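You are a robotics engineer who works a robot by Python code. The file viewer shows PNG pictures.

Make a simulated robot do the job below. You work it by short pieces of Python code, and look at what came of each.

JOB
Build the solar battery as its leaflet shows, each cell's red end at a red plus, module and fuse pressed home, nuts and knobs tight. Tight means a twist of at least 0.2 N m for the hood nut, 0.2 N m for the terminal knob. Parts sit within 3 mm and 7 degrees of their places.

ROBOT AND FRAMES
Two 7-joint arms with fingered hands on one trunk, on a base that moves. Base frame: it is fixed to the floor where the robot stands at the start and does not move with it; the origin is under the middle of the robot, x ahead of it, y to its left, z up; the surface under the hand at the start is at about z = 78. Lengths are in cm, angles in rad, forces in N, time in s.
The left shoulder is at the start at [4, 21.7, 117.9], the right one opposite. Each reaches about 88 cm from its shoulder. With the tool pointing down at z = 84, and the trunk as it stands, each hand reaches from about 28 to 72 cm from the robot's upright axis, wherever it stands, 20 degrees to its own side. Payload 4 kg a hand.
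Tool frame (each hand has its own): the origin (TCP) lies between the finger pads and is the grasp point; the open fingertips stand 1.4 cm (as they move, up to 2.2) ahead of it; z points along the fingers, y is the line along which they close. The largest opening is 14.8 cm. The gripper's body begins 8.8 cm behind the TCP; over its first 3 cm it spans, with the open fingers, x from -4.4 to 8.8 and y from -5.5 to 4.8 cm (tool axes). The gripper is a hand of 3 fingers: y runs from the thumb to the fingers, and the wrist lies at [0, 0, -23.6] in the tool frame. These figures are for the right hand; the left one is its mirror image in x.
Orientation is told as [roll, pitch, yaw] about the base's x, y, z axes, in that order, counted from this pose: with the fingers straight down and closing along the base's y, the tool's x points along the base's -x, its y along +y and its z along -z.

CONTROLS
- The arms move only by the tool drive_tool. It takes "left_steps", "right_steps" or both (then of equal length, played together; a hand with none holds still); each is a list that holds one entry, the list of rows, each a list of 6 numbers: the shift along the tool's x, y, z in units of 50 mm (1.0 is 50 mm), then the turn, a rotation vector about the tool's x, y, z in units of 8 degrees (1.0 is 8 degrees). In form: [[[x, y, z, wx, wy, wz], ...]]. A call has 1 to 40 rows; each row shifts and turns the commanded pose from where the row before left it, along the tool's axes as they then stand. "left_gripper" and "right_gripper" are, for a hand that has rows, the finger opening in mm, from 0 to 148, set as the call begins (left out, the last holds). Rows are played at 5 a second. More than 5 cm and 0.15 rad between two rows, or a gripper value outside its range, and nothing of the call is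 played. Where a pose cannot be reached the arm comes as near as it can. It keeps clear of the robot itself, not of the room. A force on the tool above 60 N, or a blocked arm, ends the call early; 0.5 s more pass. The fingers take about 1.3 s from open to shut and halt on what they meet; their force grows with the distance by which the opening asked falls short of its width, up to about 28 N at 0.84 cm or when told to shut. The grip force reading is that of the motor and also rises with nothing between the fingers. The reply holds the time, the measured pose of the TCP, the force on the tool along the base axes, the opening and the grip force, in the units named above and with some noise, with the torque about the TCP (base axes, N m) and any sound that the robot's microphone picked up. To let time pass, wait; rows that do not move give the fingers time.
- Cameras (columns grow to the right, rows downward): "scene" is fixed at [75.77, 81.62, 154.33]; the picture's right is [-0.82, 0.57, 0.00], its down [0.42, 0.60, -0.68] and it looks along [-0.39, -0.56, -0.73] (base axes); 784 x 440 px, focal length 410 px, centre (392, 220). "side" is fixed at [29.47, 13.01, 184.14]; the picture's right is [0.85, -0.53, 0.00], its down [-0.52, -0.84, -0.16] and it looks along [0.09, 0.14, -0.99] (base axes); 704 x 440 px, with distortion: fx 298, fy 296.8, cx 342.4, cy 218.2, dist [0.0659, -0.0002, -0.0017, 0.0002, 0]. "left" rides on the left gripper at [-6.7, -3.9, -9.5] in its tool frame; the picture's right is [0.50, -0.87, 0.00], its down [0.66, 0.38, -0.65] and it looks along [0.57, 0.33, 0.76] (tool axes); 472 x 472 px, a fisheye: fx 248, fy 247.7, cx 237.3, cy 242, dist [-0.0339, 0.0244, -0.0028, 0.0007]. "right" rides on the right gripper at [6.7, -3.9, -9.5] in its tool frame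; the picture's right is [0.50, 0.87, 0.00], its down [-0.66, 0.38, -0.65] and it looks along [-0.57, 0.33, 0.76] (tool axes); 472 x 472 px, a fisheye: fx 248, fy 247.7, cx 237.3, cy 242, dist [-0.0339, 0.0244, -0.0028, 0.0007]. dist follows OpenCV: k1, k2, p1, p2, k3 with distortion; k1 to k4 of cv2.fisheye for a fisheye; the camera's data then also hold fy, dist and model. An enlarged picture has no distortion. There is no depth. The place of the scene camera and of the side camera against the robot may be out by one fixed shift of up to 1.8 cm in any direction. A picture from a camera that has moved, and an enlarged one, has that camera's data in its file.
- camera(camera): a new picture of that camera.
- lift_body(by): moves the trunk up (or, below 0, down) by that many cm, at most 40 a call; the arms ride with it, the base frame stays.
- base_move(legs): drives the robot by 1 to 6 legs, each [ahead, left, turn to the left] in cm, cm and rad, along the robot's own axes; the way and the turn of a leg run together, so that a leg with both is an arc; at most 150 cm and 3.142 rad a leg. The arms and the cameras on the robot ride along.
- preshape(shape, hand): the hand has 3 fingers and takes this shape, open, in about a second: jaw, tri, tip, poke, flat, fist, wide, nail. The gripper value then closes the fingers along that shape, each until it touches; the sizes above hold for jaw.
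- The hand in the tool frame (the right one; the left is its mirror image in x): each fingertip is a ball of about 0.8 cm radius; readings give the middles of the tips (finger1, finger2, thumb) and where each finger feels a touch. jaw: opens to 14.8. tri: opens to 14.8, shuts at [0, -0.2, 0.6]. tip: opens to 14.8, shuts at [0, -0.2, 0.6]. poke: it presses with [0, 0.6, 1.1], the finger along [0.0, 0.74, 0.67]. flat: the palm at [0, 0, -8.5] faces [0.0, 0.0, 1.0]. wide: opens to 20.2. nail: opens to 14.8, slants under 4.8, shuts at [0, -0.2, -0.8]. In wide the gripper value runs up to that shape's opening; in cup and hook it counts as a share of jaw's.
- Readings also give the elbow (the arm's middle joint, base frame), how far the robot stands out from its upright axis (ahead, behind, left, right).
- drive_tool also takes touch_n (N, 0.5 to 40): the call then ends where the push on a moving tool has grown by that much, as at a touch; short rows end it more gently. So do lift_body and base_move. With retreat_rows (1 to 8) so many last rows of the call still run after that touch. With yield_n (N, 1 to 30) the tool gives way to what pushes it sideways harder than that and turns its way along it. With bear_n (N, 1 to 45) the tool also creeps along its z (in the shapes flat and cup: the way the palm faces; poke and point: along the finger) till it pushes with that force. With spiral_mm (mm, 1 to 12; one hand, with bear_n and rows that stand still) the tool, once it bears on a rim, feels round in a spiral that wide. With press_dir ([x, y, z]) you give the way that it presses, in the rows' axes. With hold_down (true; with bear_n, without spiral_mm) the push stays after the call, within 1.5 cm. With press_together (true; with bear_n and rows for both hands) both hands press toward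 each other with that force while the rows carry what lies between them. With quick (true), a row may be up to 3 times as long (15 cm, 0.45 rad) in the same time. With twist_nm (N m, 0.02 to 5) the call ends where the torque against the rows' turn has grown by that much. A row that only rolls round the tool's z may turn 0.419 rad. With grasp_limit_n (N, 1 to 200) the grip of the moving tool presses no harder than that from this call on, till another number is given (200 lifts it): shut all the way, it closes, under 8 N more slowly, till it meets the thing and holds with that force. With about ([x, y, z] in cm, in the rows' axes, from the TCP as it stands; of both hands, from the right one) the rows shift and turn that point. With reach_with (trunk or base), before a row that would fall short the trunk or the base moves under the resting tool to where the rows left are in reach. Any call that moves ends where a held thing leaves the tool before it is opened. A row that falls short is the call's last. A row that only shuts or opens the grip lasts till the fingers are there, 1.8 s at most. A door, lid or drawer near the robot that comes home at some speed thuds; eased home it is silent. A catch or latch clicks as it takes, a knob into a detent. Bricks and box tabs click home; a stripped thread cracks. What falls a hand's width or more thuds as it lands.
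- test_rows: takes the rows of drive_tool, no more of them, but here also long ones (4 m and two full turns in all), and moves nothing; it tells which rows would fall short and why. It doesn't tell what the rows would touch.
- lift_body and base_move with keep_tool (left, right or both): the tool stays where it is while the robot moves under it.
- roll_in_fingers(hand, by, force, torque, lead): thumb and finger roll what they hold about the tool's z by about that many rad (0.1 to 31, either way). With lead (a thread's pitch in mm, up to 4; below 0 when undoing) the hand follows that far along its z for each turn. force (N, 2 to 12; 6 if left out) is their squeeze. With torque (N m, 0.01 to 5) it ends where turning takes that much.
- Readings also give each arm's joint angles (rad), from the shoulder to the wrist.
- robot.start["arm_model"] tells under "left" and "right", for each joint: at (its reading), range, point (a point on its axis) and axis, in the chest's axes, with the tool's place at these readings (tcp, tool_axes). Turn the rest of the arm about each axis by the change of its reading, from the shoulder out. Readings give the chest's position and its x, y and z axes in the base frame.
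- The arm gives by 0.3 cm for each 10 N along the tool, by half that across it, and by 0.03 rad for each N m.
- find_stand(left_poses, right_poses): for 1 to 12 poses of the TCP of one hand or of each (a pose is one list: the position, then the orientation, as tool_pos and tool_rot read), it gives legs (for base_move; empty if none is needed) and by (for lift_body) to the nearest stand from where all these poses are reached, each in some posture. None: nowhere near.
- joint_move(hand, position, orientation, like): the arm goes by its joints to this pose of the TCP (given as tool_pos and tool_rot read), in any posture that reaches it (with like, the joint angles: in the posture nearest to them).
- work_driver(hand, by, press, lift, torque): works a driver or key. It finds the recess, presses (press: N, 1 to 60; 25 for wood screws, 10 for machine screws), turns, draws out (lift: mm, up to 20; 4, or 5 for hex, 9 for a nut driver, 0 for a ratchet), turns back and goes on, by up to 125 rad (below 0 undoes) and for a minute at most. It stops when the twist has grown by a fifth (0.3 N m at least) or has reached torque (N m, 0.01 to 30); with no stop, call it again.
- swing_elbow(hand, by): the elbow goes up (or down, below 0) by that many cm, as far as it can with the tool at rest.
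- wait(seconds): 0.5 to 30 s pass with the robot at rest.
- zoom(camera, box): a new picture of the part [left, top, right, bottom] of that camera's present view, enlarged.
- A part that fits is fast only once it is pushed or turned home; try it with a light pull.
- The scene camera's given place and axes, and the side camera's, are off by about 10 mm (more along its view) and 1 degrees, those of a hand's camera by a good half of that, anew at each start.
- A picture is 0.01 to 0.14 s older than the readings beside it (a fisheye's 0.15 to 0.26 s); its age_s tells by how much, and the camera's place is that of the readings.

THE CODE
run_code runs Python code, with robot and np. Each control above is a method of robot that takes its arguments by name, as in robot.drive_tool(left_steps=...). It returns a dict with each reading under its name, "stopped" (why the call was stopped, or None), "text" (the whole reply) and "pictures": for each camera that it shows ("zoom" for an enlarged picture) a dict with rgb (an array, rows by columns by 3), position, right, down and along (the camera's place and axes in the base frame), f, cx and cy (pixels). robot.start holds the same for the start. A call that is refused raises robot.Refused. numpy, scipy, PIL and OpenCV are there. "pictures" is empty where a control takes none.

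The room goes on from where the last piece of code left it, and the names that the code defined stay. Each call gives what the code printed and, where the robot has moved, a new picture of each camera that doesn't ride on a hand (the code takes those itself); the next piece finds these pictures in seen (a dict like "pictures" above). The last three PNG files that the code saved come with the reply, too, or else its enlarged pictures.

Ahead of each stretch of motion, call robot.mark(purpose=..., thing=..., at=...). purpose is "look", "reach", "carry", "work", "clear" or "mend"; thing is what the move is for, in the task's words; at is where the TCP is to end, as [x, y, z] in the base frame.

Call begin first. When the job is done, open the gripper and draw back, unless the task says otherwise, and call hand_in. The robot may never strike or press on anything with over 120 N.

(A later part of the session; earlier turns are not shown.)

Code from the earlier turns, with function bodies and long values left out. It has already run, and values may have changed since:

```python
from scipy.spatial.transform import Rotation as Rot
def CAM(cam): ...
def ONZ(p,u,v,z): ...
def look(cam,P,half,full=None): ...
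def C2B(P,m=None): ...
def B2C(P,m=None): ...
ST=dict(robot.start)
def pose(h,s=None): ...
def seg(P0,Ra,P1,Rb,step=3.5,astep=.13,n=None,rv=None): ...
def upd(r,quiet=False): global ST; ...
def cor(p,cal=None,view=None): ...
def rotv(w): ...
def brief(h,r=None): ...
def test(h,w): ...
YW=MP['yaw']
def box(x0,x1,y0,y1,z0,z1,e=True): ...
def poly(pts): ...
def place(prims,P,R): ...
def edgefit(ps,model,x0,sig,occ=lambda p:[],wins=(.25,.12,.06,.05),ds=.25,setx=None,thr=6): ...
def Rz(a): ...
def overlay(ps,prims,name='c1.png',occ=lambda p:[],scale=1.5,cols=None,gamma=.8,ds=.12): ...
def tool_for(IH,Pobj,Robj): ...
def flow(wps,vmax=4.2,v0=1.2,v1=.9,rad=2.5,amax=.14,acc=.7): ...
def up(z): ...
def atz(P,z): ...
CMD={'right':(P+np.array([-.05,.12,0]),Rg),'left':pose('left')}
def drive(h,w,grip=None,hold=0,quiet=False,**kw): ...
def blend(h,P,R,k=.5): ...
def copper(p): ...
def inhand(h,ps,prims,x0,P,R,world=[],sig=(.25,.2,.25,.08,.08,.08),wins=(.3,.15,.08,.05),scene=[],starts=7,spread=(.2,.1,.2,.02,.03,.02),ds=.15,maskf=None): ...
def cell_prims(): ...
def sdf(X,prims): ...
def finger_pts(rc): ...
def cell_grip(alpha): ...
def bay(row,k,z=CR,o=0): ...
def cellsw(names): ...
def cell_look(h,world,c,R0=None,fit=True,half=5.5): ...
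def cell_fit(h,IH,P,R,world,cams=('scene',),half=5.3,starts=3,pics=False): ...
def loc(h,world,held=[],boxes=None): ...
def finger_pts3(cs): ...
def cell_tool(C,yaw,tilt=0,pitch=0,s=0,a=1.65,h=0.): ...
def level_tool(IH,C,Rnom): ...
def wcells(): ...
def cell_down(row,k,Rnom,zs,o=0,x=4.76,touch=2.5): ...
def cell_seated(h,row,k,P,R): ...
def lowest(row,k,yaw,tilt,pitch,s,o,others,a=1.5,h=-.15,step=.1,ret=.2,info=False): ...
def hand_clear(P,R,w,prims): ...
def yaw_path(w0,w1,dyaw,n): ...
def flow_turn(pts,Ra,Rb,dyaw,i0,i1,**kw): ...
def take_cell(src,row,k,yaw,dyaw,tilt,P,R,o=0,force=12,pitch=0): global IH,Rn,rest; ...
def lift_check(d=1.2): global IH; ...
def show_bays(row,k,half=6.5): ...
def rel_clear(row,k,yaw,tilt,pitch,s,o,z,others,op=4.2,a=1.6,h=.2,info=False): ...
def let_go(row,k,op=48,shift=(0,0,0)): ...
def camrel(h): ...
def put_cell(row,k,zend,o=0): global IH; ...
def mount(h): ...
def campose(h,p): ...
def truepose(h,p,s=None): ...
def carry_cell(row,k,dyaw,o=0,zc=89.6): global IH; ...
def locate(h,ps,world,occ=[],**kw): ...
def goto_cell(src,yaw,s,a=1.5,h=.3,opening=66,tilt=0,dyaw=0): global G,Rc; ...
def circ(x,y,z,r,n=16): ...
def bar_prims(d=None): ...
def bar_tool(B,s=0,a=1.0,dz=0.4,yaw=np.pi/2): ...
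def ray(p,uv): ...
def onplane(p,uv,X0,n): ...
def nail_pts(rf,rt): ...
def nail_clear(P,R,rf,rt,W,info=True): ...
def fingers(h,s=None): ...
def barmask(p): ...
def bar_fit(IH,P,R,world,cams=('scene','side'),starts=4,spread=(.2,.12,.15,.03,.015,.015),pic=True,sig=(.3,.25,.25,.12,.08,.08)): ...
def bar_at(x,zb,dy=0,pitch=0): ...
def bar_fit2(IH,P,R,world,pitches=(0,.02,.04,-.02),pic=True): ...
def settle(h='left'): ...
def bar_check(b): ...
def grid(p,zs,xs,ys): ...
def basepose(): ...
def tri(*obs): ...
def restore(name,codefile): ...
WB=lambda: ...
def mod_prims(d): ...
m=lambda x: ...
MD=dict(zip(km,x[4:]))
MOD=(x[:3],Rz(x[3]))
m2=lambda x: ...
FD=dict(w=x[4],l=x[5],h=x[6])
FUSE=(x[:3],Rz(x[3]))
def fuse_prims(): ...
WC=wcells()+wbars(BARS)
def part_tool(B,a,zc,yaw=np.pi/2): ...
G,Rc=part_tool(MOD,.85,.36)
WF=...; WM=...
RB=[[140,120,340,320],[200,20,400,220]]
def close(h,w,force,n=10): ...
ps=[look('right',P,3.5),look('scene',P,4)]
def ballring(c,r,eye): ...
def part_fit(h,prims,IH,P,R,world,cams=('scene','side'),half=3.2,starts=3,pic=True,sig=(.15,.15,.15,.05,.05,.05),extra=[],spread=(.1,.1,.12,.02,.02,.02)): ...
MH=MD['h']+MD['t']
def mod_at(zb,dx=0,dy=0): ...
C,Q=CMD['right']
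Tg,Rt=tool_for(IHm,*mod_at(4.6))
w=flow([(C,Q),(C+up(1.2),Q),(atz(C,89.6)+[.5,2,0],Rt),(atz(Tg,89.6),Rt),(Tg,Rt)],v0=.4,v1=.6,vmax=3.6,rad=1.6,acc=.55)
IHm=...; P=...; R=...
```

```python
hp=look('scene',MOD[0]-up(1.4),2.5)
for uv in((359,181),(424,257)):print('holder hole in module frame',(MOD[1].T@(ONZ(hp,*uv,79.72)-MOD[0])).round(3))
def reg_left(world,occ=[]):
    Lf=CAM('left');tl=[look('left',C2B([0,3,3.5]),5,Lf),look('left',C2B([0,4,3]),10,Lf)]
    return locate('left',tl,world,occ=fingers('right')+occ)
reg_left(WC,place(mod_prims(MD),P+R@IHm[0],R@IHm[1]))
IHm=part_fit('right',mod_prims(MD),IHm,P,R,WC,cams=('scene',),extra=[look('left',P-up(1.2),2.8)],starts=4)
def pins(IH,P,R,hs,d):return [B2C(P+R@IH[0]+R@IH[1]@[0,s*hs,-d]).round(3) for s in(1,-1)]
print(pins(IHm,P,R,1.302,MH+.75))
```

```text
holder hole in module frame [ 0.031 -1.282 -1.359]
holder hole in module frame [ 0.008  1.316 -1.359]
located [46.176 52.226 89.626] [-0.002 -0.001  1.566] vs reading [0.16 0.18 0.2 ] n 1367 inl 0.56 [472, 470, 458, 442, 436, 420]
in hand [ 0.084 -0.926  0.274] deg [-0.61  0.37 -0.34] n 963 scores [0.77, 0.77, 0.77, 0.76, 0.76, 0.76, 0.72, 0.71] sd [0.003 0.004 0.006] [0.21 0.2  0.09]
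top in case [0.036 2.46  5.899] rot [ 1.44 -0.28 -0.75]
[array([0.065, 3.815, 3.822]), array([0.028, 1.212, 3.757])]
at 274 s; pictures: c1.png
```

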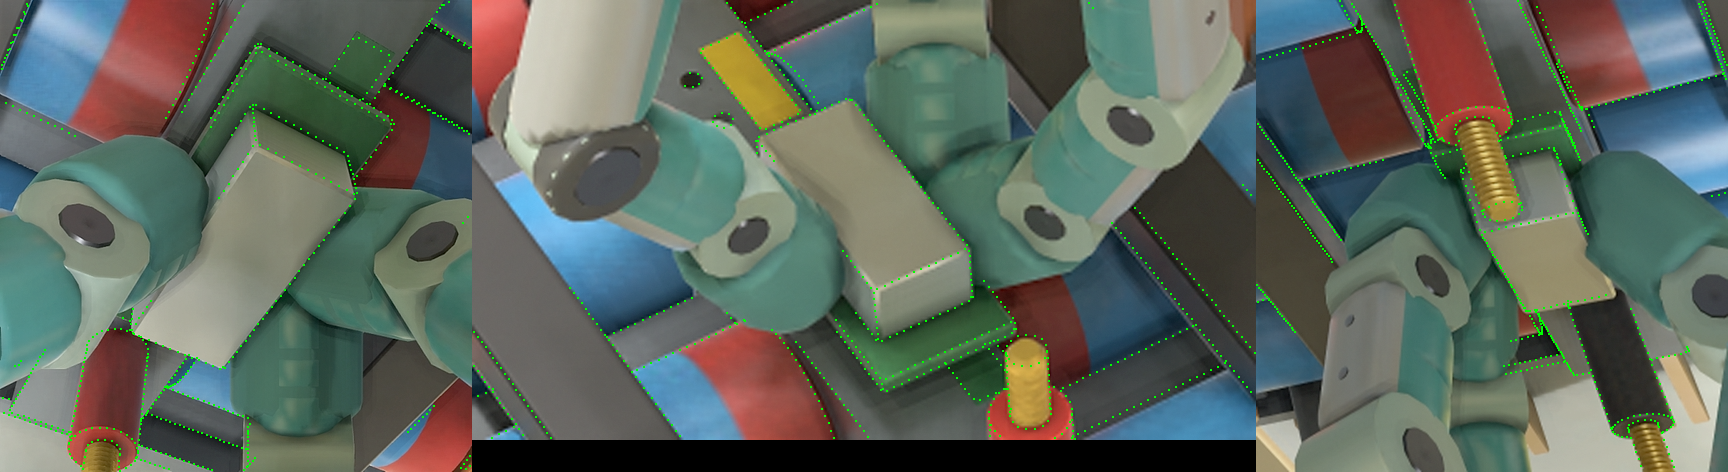

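```python
def mod_meas():
    global P,R,IHm
    P,R=loc('right',WC,(mod_prims(MD),IHm));IHm=part_fit('right',mod_prims(MD),IHm,P,R,WC,cams=('scene',),extra=[look('left',P-up(1.2),2.8)],starts=2)
    print('pins',pins(IHm,P,R,1.302,MH+.6),'board bottom',B2C(P+R@IHm[0])[2]-MH)
CMD['right']=(P,R);T=tool_for(IHm,*mod_at(4.08))
drive('right',[CMD['right']]+seg(*CMD['right'],*T,n=3),hold=4);mod_meas()
```

```text
right t 275.2 pos [45.38, 25.98, 84.97] rot [0.009, 0.048, 1.559] F [-0.1, 0.1, -0.4] T [-0.01, 0.01, -0.02] open 1.47 grip 17.6 stopped None
    right_mean force: [0.27, 0.08, -0.26]
    right_fingertips: [[0.41, 0.53, 0.61], [-0.64, 0.54, 0.62], [-0.05, -2.18, 0.5]]
    right_touch: [-, -, [-0.02, -1.93, 0.61]]
    right_joint angles: [1.489, -0.01, -1.766, 1.667, -2.185, 1.716, 1.178]
    right joints allow a turn about the tool's z of: [2.269, -4.363]
    err [-0.08 -0.11 -0.12] [-0.003 -0.009 -0.005] rows 7
located [45.403 26.077 85.163] [0.011 0.047 1.561] vs reading [0.02 0.1  0.19] n 1964 inl 0.65 [766, 753, 720, 713, 686, 643]
in hand [ 0.084 -0.922  0.276] deg [ 0.76 -0.44  0.41] n 842 scores [0.69, 0.69, 0.69, 0.63] sd [0.003 0.003 0.005] [0.21 0.18 0.09]
top in case [-0.058  2.182  5.521] rot [ 0.39 -1.16 -0.54]
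pins [array([-0.005,  3.497,  3.571]), array([-0.032,  0.894,  3.553])] board bottom 4.161329416331426
at 275 s; pictures: scene, side, c1.png
```

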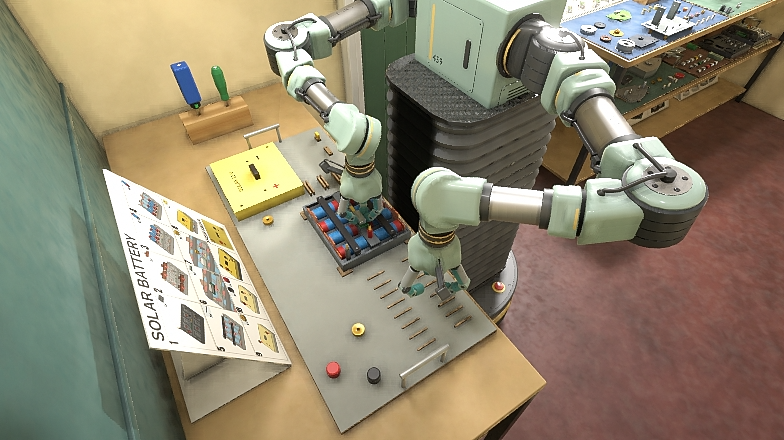

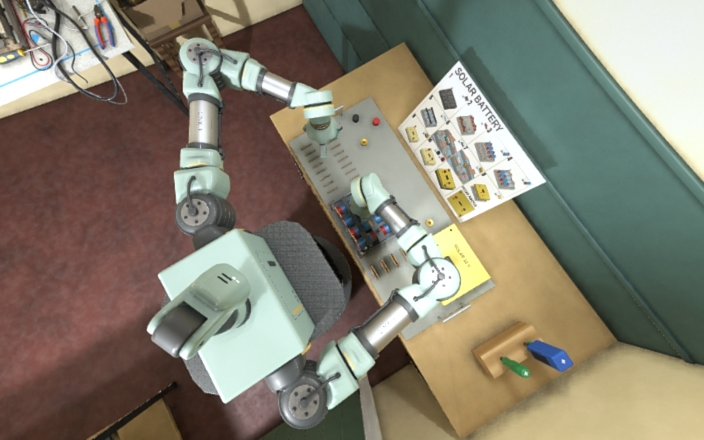

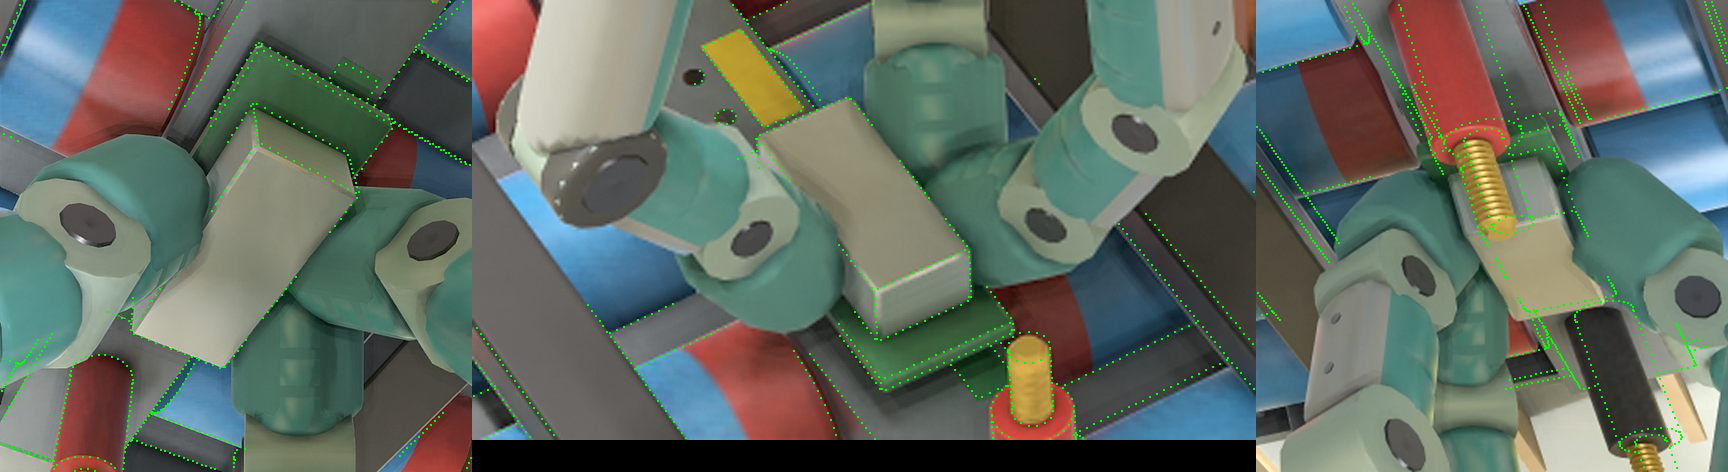

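```python
reg_left(WC,place(mod_prims(MD),P+R@IHm[0],R@IHm[1]));REGL=CAM('left');cor(REGL)
def lookL(c,half):
    p=look('left',c,half,REGL)
    for k in('position','right','down','along'):p[k]=REGL[k]
    p.pop('R0',None);p['vk']=REGL['vk'];return p
def mod_meas():
    global P,R,IHm
    P,R=loc('right',WC,(mod_prims(MD),IHm));IHm=part_fit('right',mod_prims(MD),IHm,P,R,WC,cams=('scene',),extra=[lookL(P-up(1.2),2.8)],starts=2)
    print('pins',pins(IHm,P,R,1.302,MH+.6),'board bottom',round(B2C(P+R@IHm[0])[2]-MH,2))
C,Q=CMD['right'];Rv=Rz(YW)@rotv([0,.008,.004])@Rz(-YW);tip=P+R@IHm[0]-up(MH+.6);C1=C+(Rv@(P-tip)-(P-tip))+[.015,0,0];Q1=Rv@Q
robot.mark(purpose='work',thing='module',at=list(map(float,P-up(1.0))))
drive('right',[(C,Q)]+[(C1-up(z),Q1) for z in(.2,.36,.5,.64,.78,.92,1.06,1.2)],touch_n=4)
settle();brief('right');mod_meas()
```

```text
located [46.176 52.184 89.582] [-0.002 -0.     1.566] vs reading [0.16 0.13 0.15] n 1335 inl 0.6 [481, 464, 445, 434, 428, 428]
right t 276.8 pos [45.27, 25.93, 84.52] rot [0.018, 0.04, 1.569] F [0.6, 0.5, -1.5] T [0.06, -0.03, 0.01] open 1.48 grip 18.2 stopped stopped in row 6 (right hand): the force on the tool changed by as much as was asked; the commanded pose now lies on the row's line, as far along as the tool got
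    right_fingertips: [[0.41, 0.53, 0.61], [-0.64, 0.54, 0.62], [-0.05, -2.18, 0.5]]
    right_touch: [-, -, [0.01, -1.84, 0.66]]
    right_joint angles: [1.48, -0.007, -1.77, 1.66, -2.183, 1.705, 1.164]
    right joints allow a turn about the tool's z of: [2.269, -4.189]
    stopped in row 6 (right hand): the force on the tool changed by as much as was asked; the commanded pose now lies on the row's line, as far along as the tool got
    err [-0.22 -0.16  0.  ] [ 0.005 -0.008  0.001] rows 8
right t 277.4 pos [45.26, 25.92, 84.54] rot [0.018, 0.042, 1.568] F [2.1, 1.0, -1.1] T [0.03, -0.04, -0.03] open 1.48 grip 18.1 stopped None
    right_mean force: [1.78, 1.28, -0.93]
    right_fingertips: [[0.41, 0.53, 0.61], [-0.64, 0.54, 0.62], [-0.05, -2.18, 0.5]]
    right_touch: [-, -, [-0.02, -1.99, 0.73]]
    right_joint angles: [1.48, -0.007, -1.768, 1.662, -2.183, 1.705, 1.166]
located [45.437 26.055 84.744] [0.019 0.042 1.57 ] vs reading [0.18 0.14 0.2 ] n 1921 inl 0.63 [751, 733, 731, 715, 695, 694]
in hand [ 0.073 -0.917  0.259] deg [-0.17  1.07 -0.06] n 969 scores [0.75, 0.75, 0.75, 0.75] sd [0.003 0.003 0.004] [0.21 0.16 0.09]
top in case [-0.03   2.182  5.112] rot [-0.39 -0.56  0.02]
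pins [array([-0.01 ,  3.471,  3.143]), array([-0.012,  0.867,  3.161])] board bottom 3.75
at 277 s; pictures: scene, side, c1.png
```

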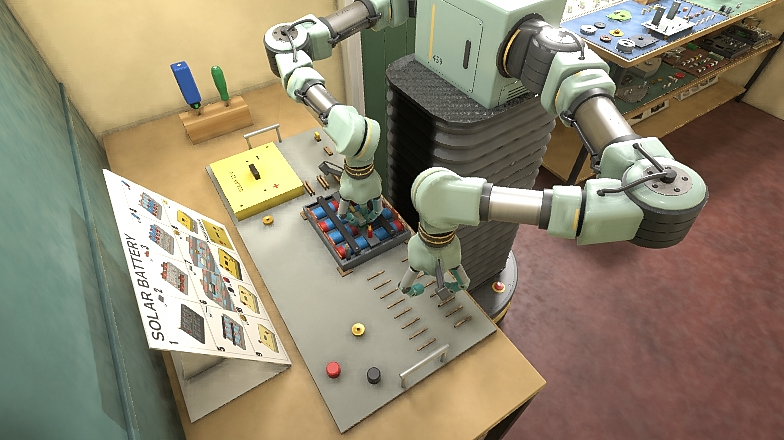

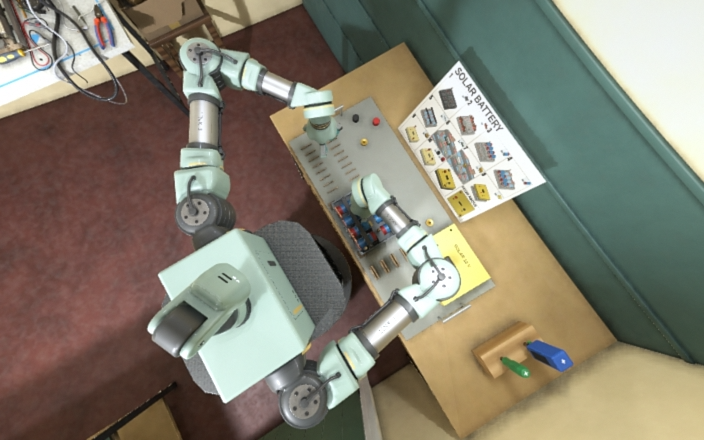

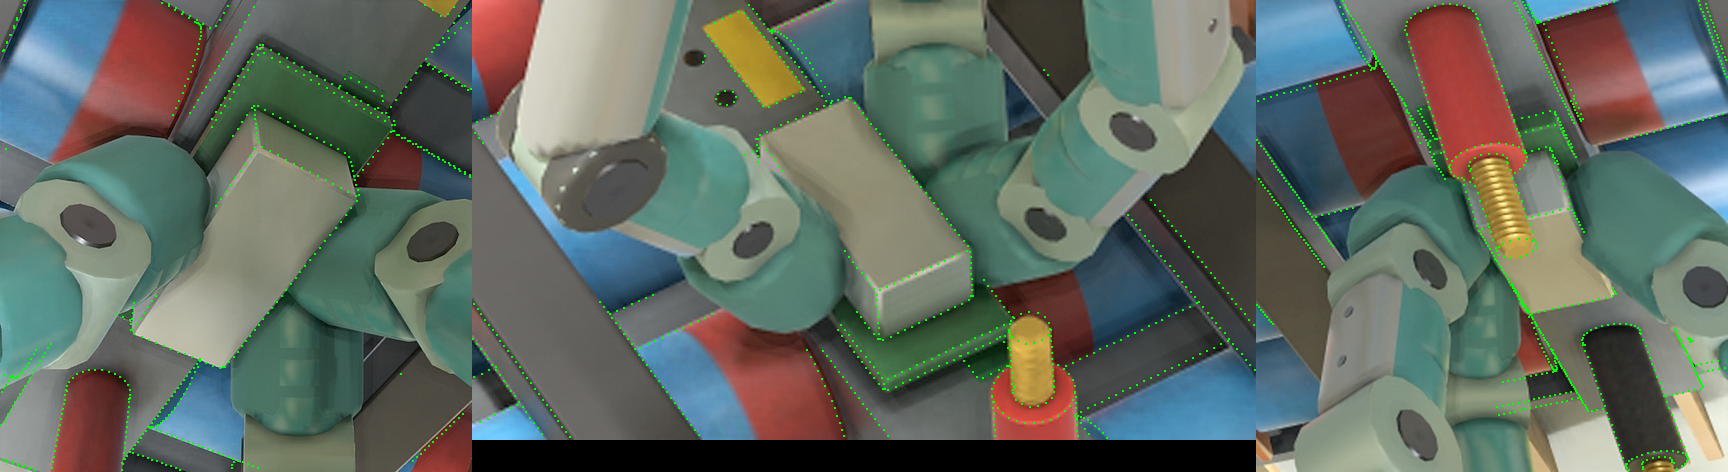

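```python
z0=ST['right_tool_pos'][2]
r=upd(robot.drive_tool(right_steps=[[[0.]*6]*8],bear_n=14),True);brief('right');mod_meas()
```

```text
right t 279.1 pos [45.21, 25.96, 84.01] rot [0.012, 0.038, 1.567] F [1.8, -0.7, 14.5] T [0.03, -0.12, -0.02] open 1.45 grip 17.9 stopped None
    right_mean force: [1.87, 0.25, 9.86]
    right_fingertips: [[0.41, 0.53, 0.61], [-0.64, 0.54, 0.62], [-0.05, -2.18, 0.5]]
    right_touch: [-, -, [-0.04, -1.93, 0.69]]
    right_joint angles: [1.47, -0.007, -1.775, 1.66, -2.194, 1.696, 1.173]
    right joints allow a turn about the tool's z of: [2.269, -4.189]
located [45.426 26.047 84.27 ] [0.013 0.039 1.569] vs reading [0.22 0.09 0.26] n 1865 inl 0.65 [716, 698, 690, 628, 565, 556]
in hand [ 0.072 -0.888  0.245] deg [ 0.72 -0.37 -0.48] n 930 scores [0.71, 0.71, 0.71, 0.67] sd [0.003 0.004 0.004] [0.22 0.14 0.09]
top in case [-0.068  2.175  4.657] rot [ 0.18 -1.61  0.47]
pins [array([-0.022,  3.483,  2.702]), array([-0.004,  0.879,  2.694])] board bottom 3.3
at 279 s; pictures: scene, side, c1.png
```

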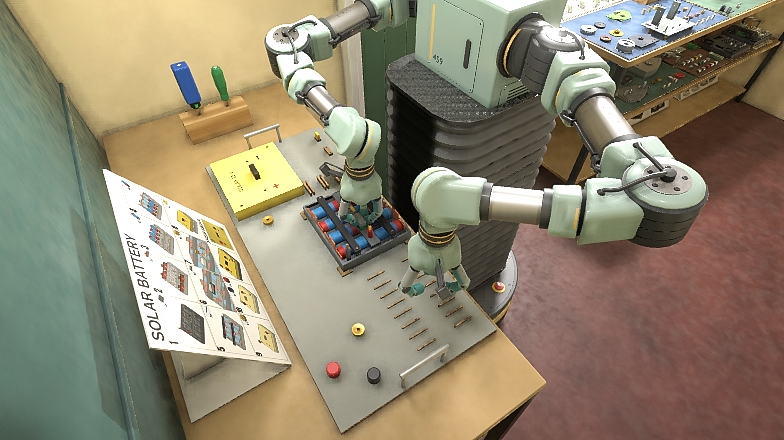

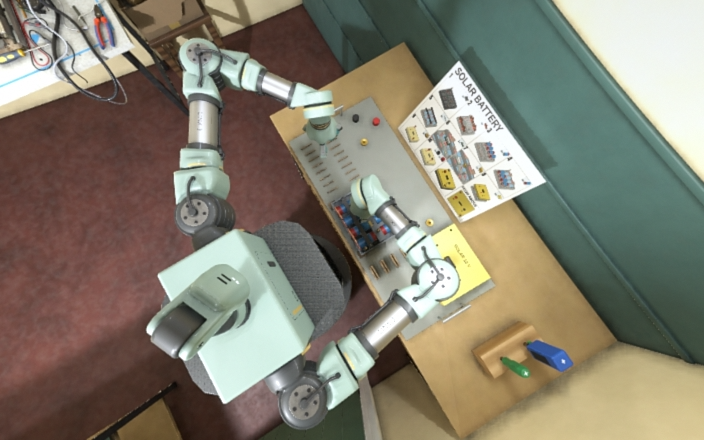

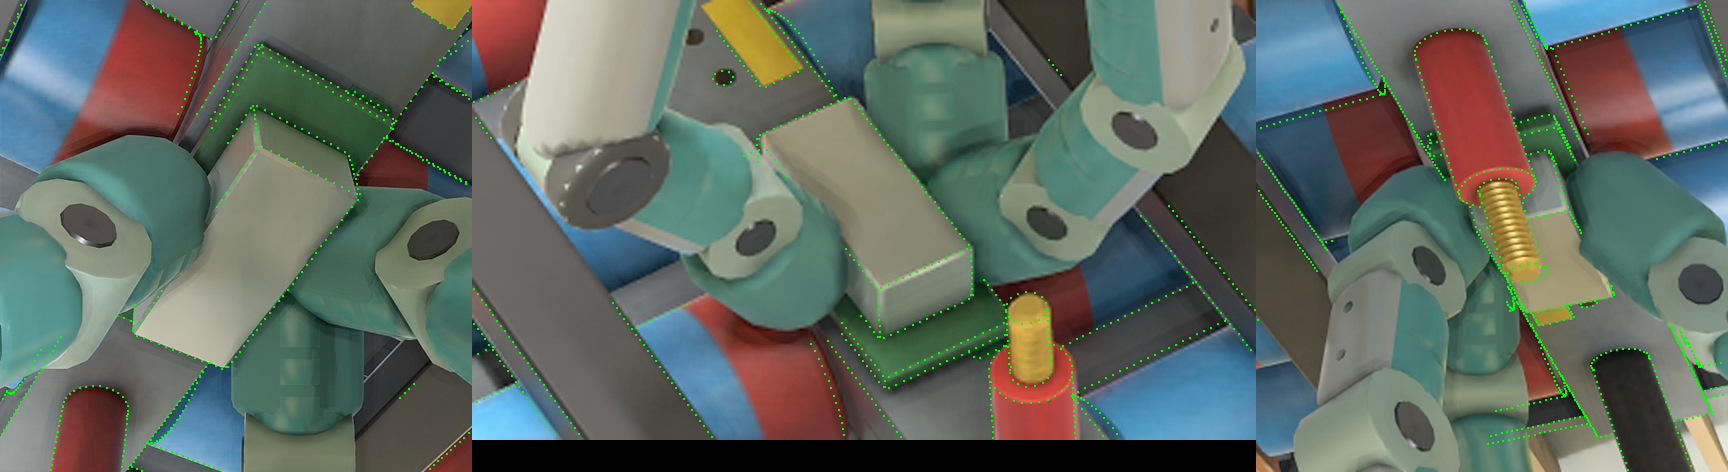

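```python
r=upd(robot.drive_tool(right_steps=[[[0.]*6]*7],right_gripper=0,grasp_limit_n=26,bear_n=24),True);brief('right');mod_meas()
```

```text
right t 280.8 pos [45.2, 25.96, 83.96] rot [0.013, 0.035, 1.567] F [1.5, 0.0, 24.5] T [-0.01, -0.06, -0.02] open 1.51 grip 26.3 stopped None
    right_mean force: [1.55, -0.51, 21.4]
    right_fingertips: [[0.41, 0.53, 0.61], [-0.64, 0.54, 0.62], [-0.08, -2.06, 0.43]]
    right_touch: [-, [-0.52, 0.2, 1.09], [0.02, -1.82, 0.61]]
    right_joint angles: [1.468, -0.007, -1.775, 1.656, -2.192, 1.693, 1.168]
    right joints allow a turn about the tool's z of: [2.269, -4.189]
    heard: snap
located [45.411 26.044 84.226] [0.014 0.038 1.57 ] vs reading [0.21 0.08 0.27] n 1838 inl 0.65 [722, 696, 694, 655, 652, 630]
in hand [ 0.048 -0.9    0.244] deg [0.54 1.04 0.25] n 901 scores [0.72, 0.7, 0.69, 0.63] sd [0.003 0.004 0.004] [0.22 0.15 0.09]
top in case [-0.072  2.196  4.612] rot [-0.8  -2.1   0.31]
pins [array([-0.006,  3.471,  2.635]), array([0.004, 0.867, 2.672])] board bottom 3.25
at 281 s; pictures: scene, side, c1.png
```

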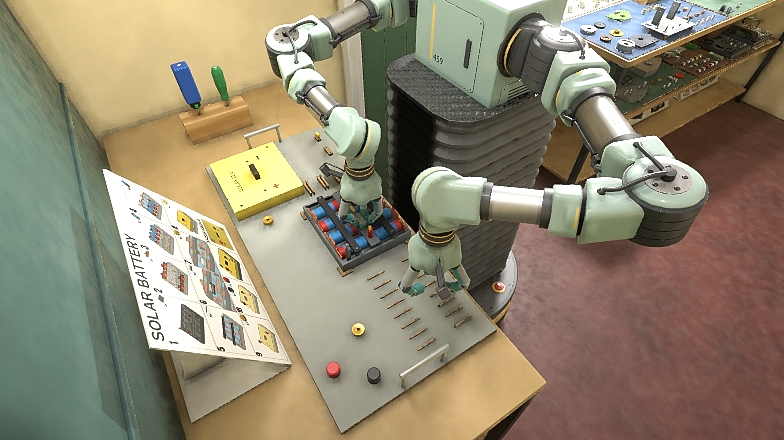

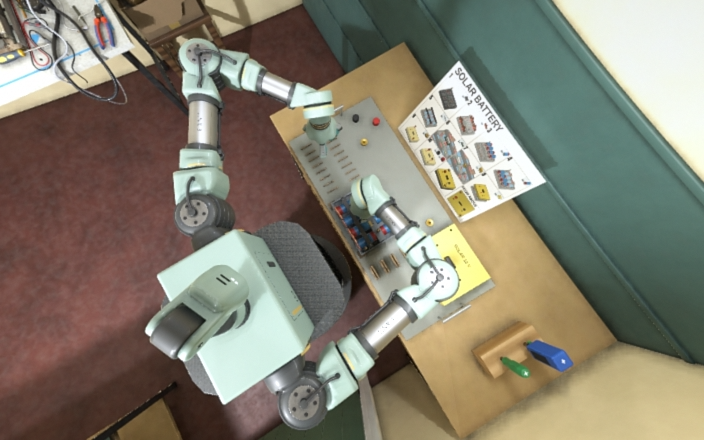

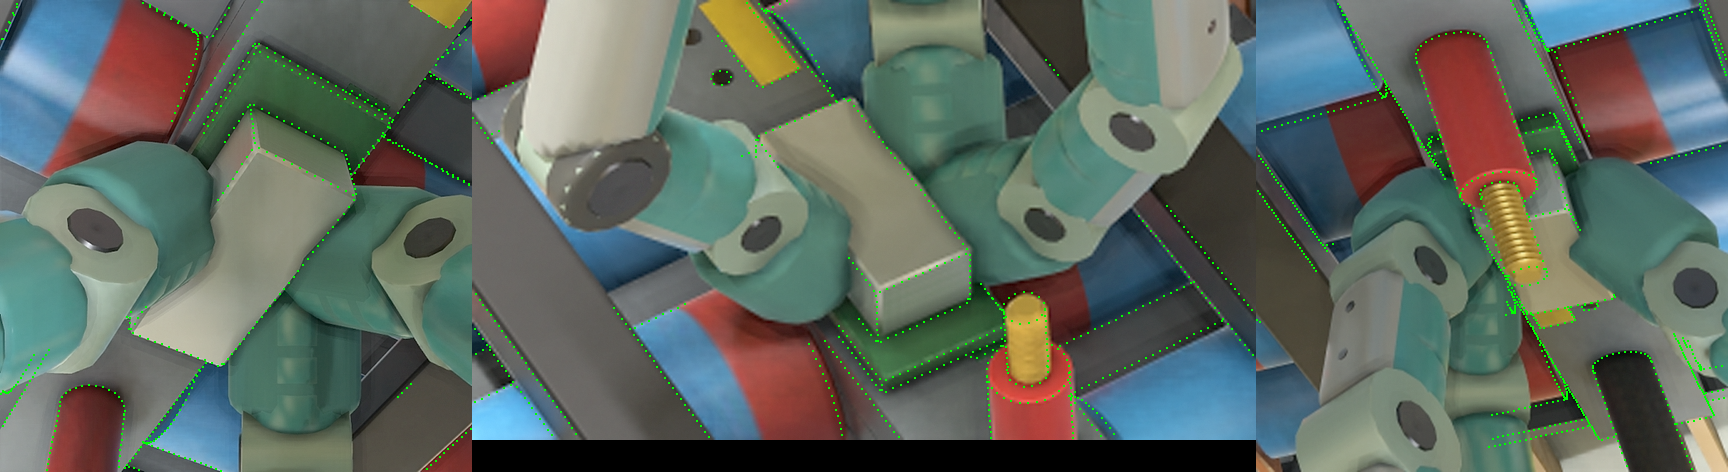

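```python
def rel(h,ds,hold=0,**kw):
    R_=pose(h)[1];rows=[list(map(float,R_.T@np.array(d,float)/5))+[0.,0.,0.] for d in ds]+[[0.]*6]*hold
    r=upd(robot.drive_tool(**{h+'_steps':[rows]},**kw),True);brief(h);return r
r=rel('right',[up(.25),up(.25),up(.15)],hold=3)
```

```text
right t 282.0 pos [45.2, 25.95, 83.98] rot [0.017, 0.038, 1.568] F [2.6, 1.9, 9.1] T [0.04, 0.05, 0.01] open 1.5 grip 26.3 stopped None
    right_mean force: [2.33, 1.62, 9.72]
    right_fingertips: [[0.41, 0.53, 0.61], [-0.64, 0.54, 0.62], [-0.08, -2.06, 0.43]]
    right_touch: [-, [-0.49, 0.25, 1.15], [0.08, -1.84, 0.62]]
    right_joint angles: [1.47, -0.005, -1.775, 1.66, -2.19, 1.695, 1.168]
    right joints allow a turn about the tool's z of: [2.269, -4.189]
at 282 s; pictures: scene, side
```

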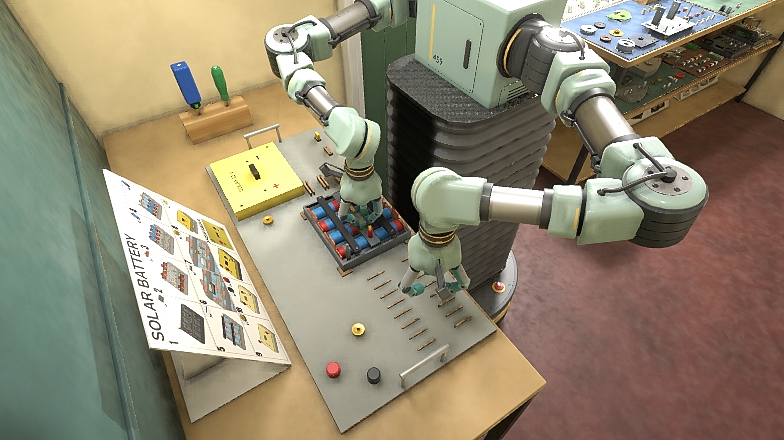

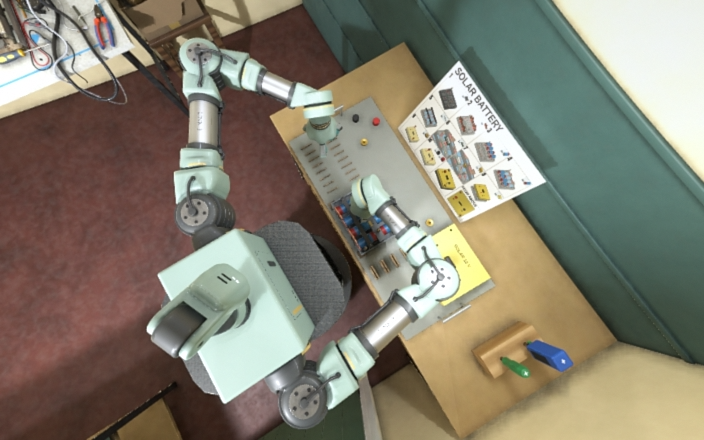

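```python
r=rel('right',[up(.25),up(.2),up(.1)],hold=4);mod_meas()
```

```text
right t 283.5 pos [45.21, 25.93, 84.0] rot [0.02, 0.04, 1.571] F [1.8, 2.6, -3.8] T [0.08, 0.06, 0.05] open 1.47 grip 26.4 stopped None
    right_mean force: [1.76, 2.78, -3.58]
    right_fingertips: [[0.41, 0.53, 0.61], [-0.64, 0.54, 0.62], [-0.08, -2.06, 0.43]]
    right_touch: [-, -, [0.01, -1.9, 0.49]]
    right_joint angles: [1.471, -0.005, -1.775, 1.66, -2.185, 1.696, 1.166]
    right joints allow a turn about the tool's z of: [2.269, -4.189]
located [45.432 26.037 84.254] [0.022 0.041 1.571] vs reading [0.22 0.11 0.25] n 1863 inl 0.64 [734, 695, 694, 678, 652, 617]
in hand [ 0.063 -0.869  0.225] deg [-0.09 -0.53 -0.96] n 908 scores [0.68, 0.67, 0.67, 0.66] sd [0.003 0.004 0.005] [0.23 0.15 0.09]
top in case [-0.083  2.175  4.653] rot [-0.42 -1.53  1.33]
pins [array([-0.059,  3.463,  2.684]), array([-0.002,  0.859,  2.704])] board bottom 3.29
at 284 s; pictures: scene, side, c1.png
```

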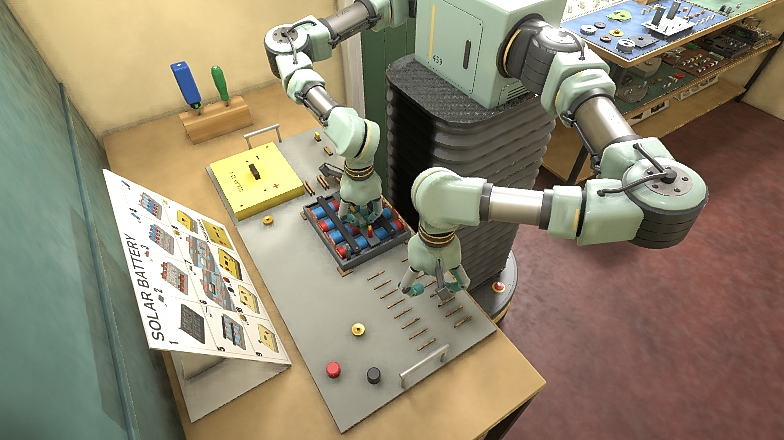

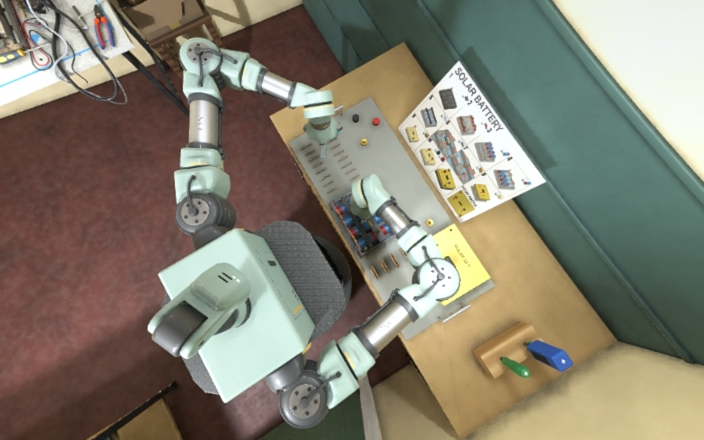

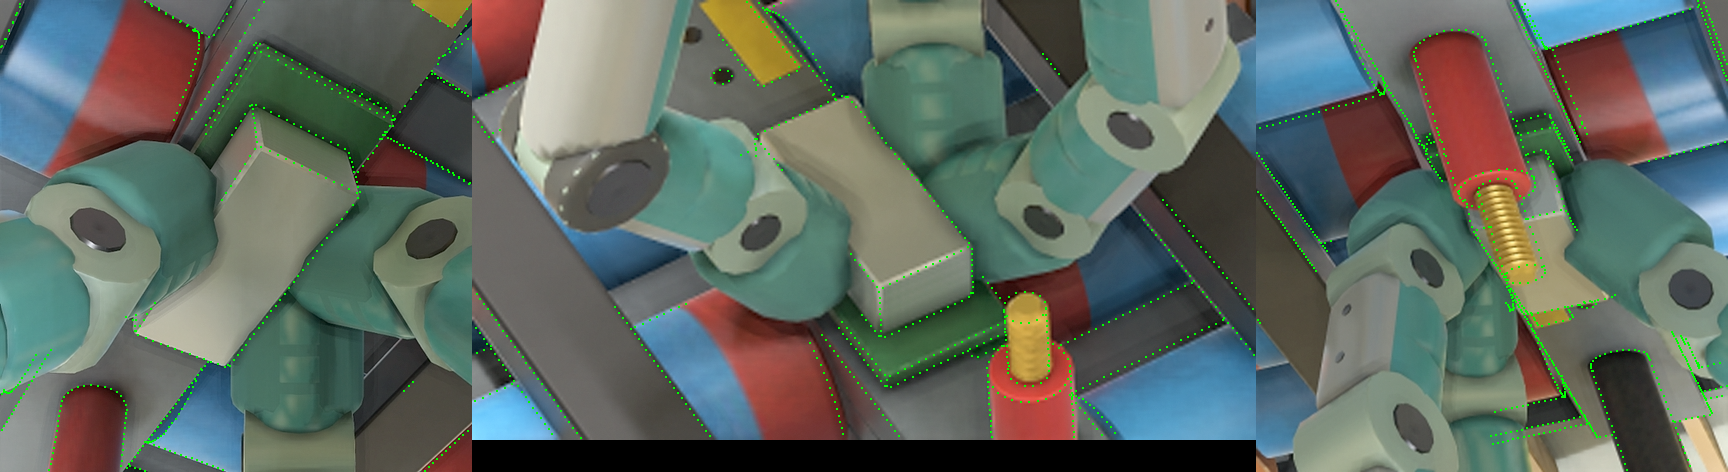

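```python
MODP=(P+R@IHm[0],R@IHm[1]);MODP=mod_at(3.2)
CMD['right']=(P+[-.05,-.08,.15],R);C,Q=CMD['right']
FD.update(w=.37,h=1.45)
G,Rc=part_tool(FUSE,.5,.22)
w=[(C,Q)]*4+[(C+up(.4),Q)]+flow([(C+up(.4),Q),(atz(C,89.2),Q),(atz(G,88.)+[.8,4,0],Rc),(atz(G,86),Rc),(atz(G,83.),Rc)],v0=.8,v1=.6,rad=1.8)[1:]
n=[i for i,(p,_) in enumerate(w) if p[2]>87.5][0]
if test('right',w):
    robot.mark(purpose='clear',thing='module',at=list(map(float,w[n][0])))
    drive('right',w[:n+1],grip=36,quiet=True)
    robot.mark(purpose='reach',thing='fuse',at=list(map(float,G)))
    drive('right',w[n:],hold=4)
    MHOLD=place([box(-.6,.6,-1.9,1.9,78.9-MOD[0][2],-1.36)],*MOD);WM=place(mod_prims(MD),*MODP)
    P,R=loc('right',WC+WM+MHOLD+WF,boxes=[[140,150,340,350],[100,250,300,450]]);blend('right',P,R,.8);print('fuse in tool',R.T@(FUSE[0]-P))
    ps=[look('scene',MODP[0]-up(.7),2.6),look('side',MODP[0]-up(.7),2.6),lookL(MODP[0]-up(.7),2.6)]
    m=lambda x:place(mod_prims(dict(MD,h=x[6],t=x[7])),MODP[0]+x[:3],rotv(x[3:6])@MODP[1])
    x,info=edgefit(ps,m,np.r_[np.zeros(6),MD['h'],MD['t']],(.1,.1,.15,.02,.02,.02,.05,.05),occ=lambda p:WC,wins=(.12,.07,.04),ds=.06);print(B2C(MODP[0]+x[:3]).round(3),np.degrees(x[3:6]).round(2),x[6:],info['n'],info['inl'])
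    overlay(ps+[look('right',P,4),look('scene',P,4.5)],m(x)+WC+WF+MHOLD,occ=lambda p:fingers('right'),scale=1.,cols=3)
```

```text
every row is in reach
right t 290.6 pos [36.87, -12.93, 83.0] rot [-0.004, 0.001, 1.535] F [0.5, 0.6, -0.3] T [-0.03, 0.02, -0.01] open 3.79 grip 0.2 stopped None
    right_mean force: [0.21, -0.17, -0.31]
    right_fingertips: [[2.23, 1.26, 0.58], [-2.31, 1.27, 0.58], [0.0, -2.61, 0.65]]
    right_joint angles: [1.552, 1.185, -2.005, 2.367, -2.354, 1.503, 0.836]
    right joints allow a turn about the tool's z of: [2.269, -4.014]
    err [-0.66 -0.42  0.  ] [-0.001 -0.004 -0.001] rows 16
located [ 37.267 -12.885  83.167] [-0.003  0.     1.535] vs reading [0.4  0.05 0.17] n 209 inl 0.86 [89, 89, 86, 84, 81, 79]
true - cmd [-0.27 -0.37  0.17] [-0.    -0.003 -0.   ]
fuse in tool [-0.381 -0.748  2.052]
[-0.025  2.182  4.618] [-0.56  1.24  0.15] [1.107 0.364] 1514 0.86
at 291 s; pictures: scene, side, c1.png
```

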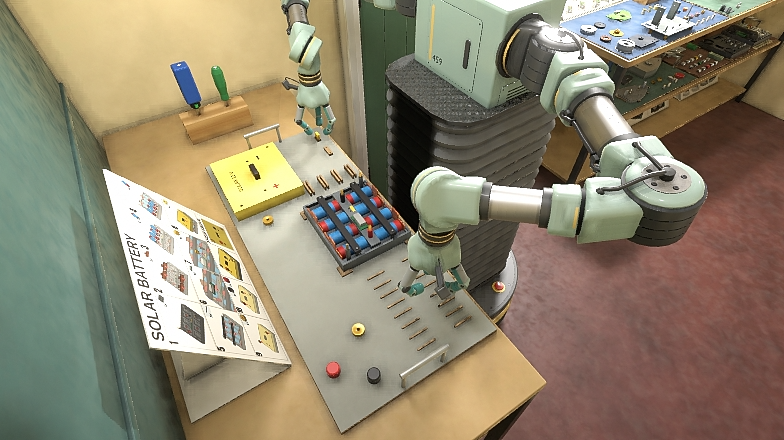

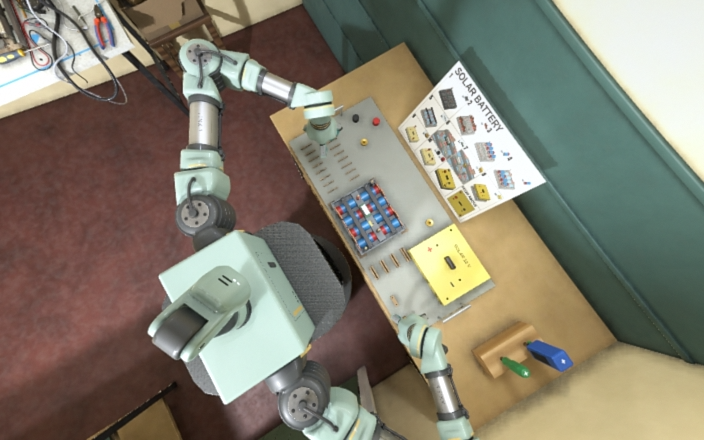

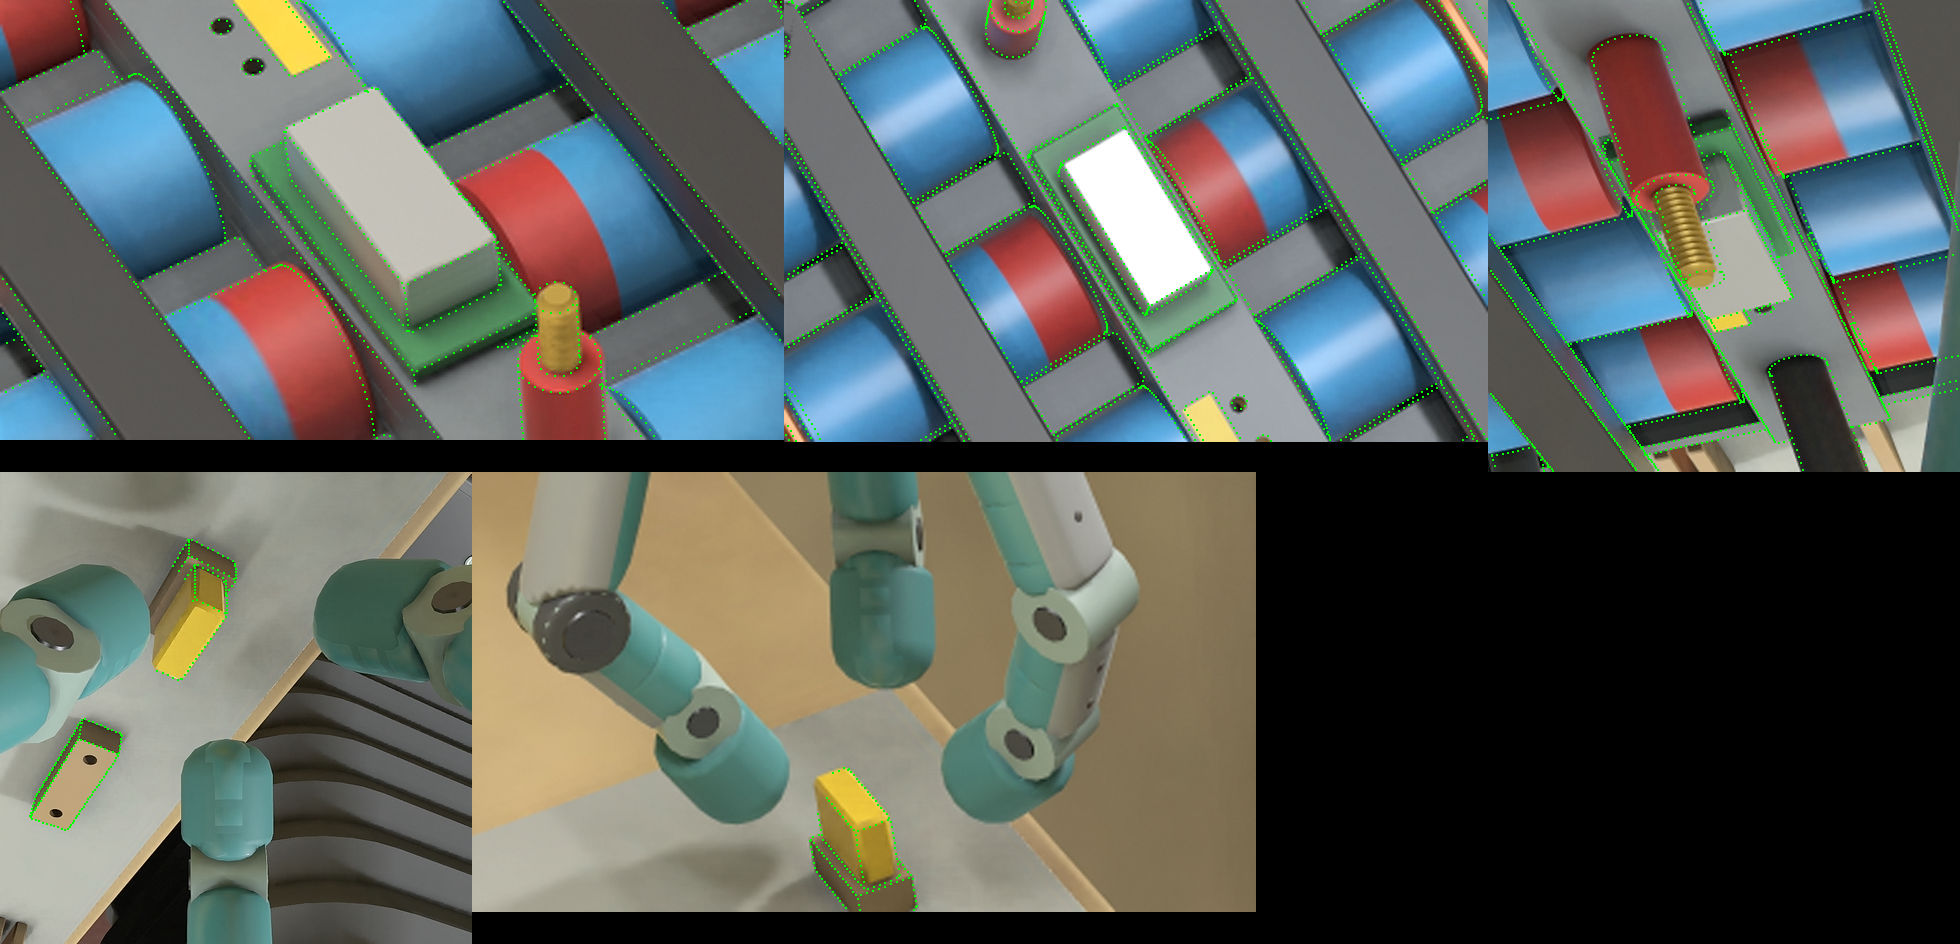

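```python
blend('right',P,R,.6)
C,Q=CMD['right']
drive('right',[(C,Q),(atz(G,82.6),Rc),(atz(G,82.05),Rc),(atz(G,81.7),Rc),(G,Rc)],hold=4)
RB=[[140,150,340,350],[100,250,300,450]]
P,R=loc('right',WC+WM+MHOLD+WF,boxes=RB);blend('right',P,R,.7);print('fuse in tool',R.T@(FUSE[0]-P),'aim',Rc.T@(FUSE[0]-G))
overlay([look('right',P,3.5),look('scene',P,4)],MHOLD+WF,occ=lambda p:fingers('right'),scale=1.4,cols=3)
```

```text
true - cmd [-0.05 -0.07  0.03] [-0.    -0.001 -0.   ]
right t 292.3 pos [37.21, -12.22, 81.28] rot [0.0, 0.001, 1.533] F [-0.3, 0.0, 0.5] T [-0.02, -0.02, -0.02] open 3.79 grip 0.0 stopped None
    right_mean force: [0.03, -0.15, 0.43]
    right_fingertips: [[2.23, 1.26, 0.58], [-2.31, 1.27, 0.58], [0.0, -2.61, 0.65]]
    right_joint angles: [1.499, 1.148, -2.005, 2.337, -2.384, 1.471, 0.873]
    right joints allow a turn about the tool's z of: [2.269, -4.014]
    err [-0.32  0.29 -0.22] [-0.001  0.    -0.003] rows 8
located [ 37.555 -12.269  81.425] [ 0.002 -0.     1.533] vs reading [ 0.34 -0.05  0.15] n 215 inl 0.85 [92, 90, 86, 84, 82, 77]
true - cmd [ 0.02  0.24 -0.07] [ 0.001  0.002 -0.003]
fuse in tool [ 0.244 -0.49   0.307] aim [-0.   -0.5   0.38]
at 292 s; pictures: scene, side, c1.png
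```

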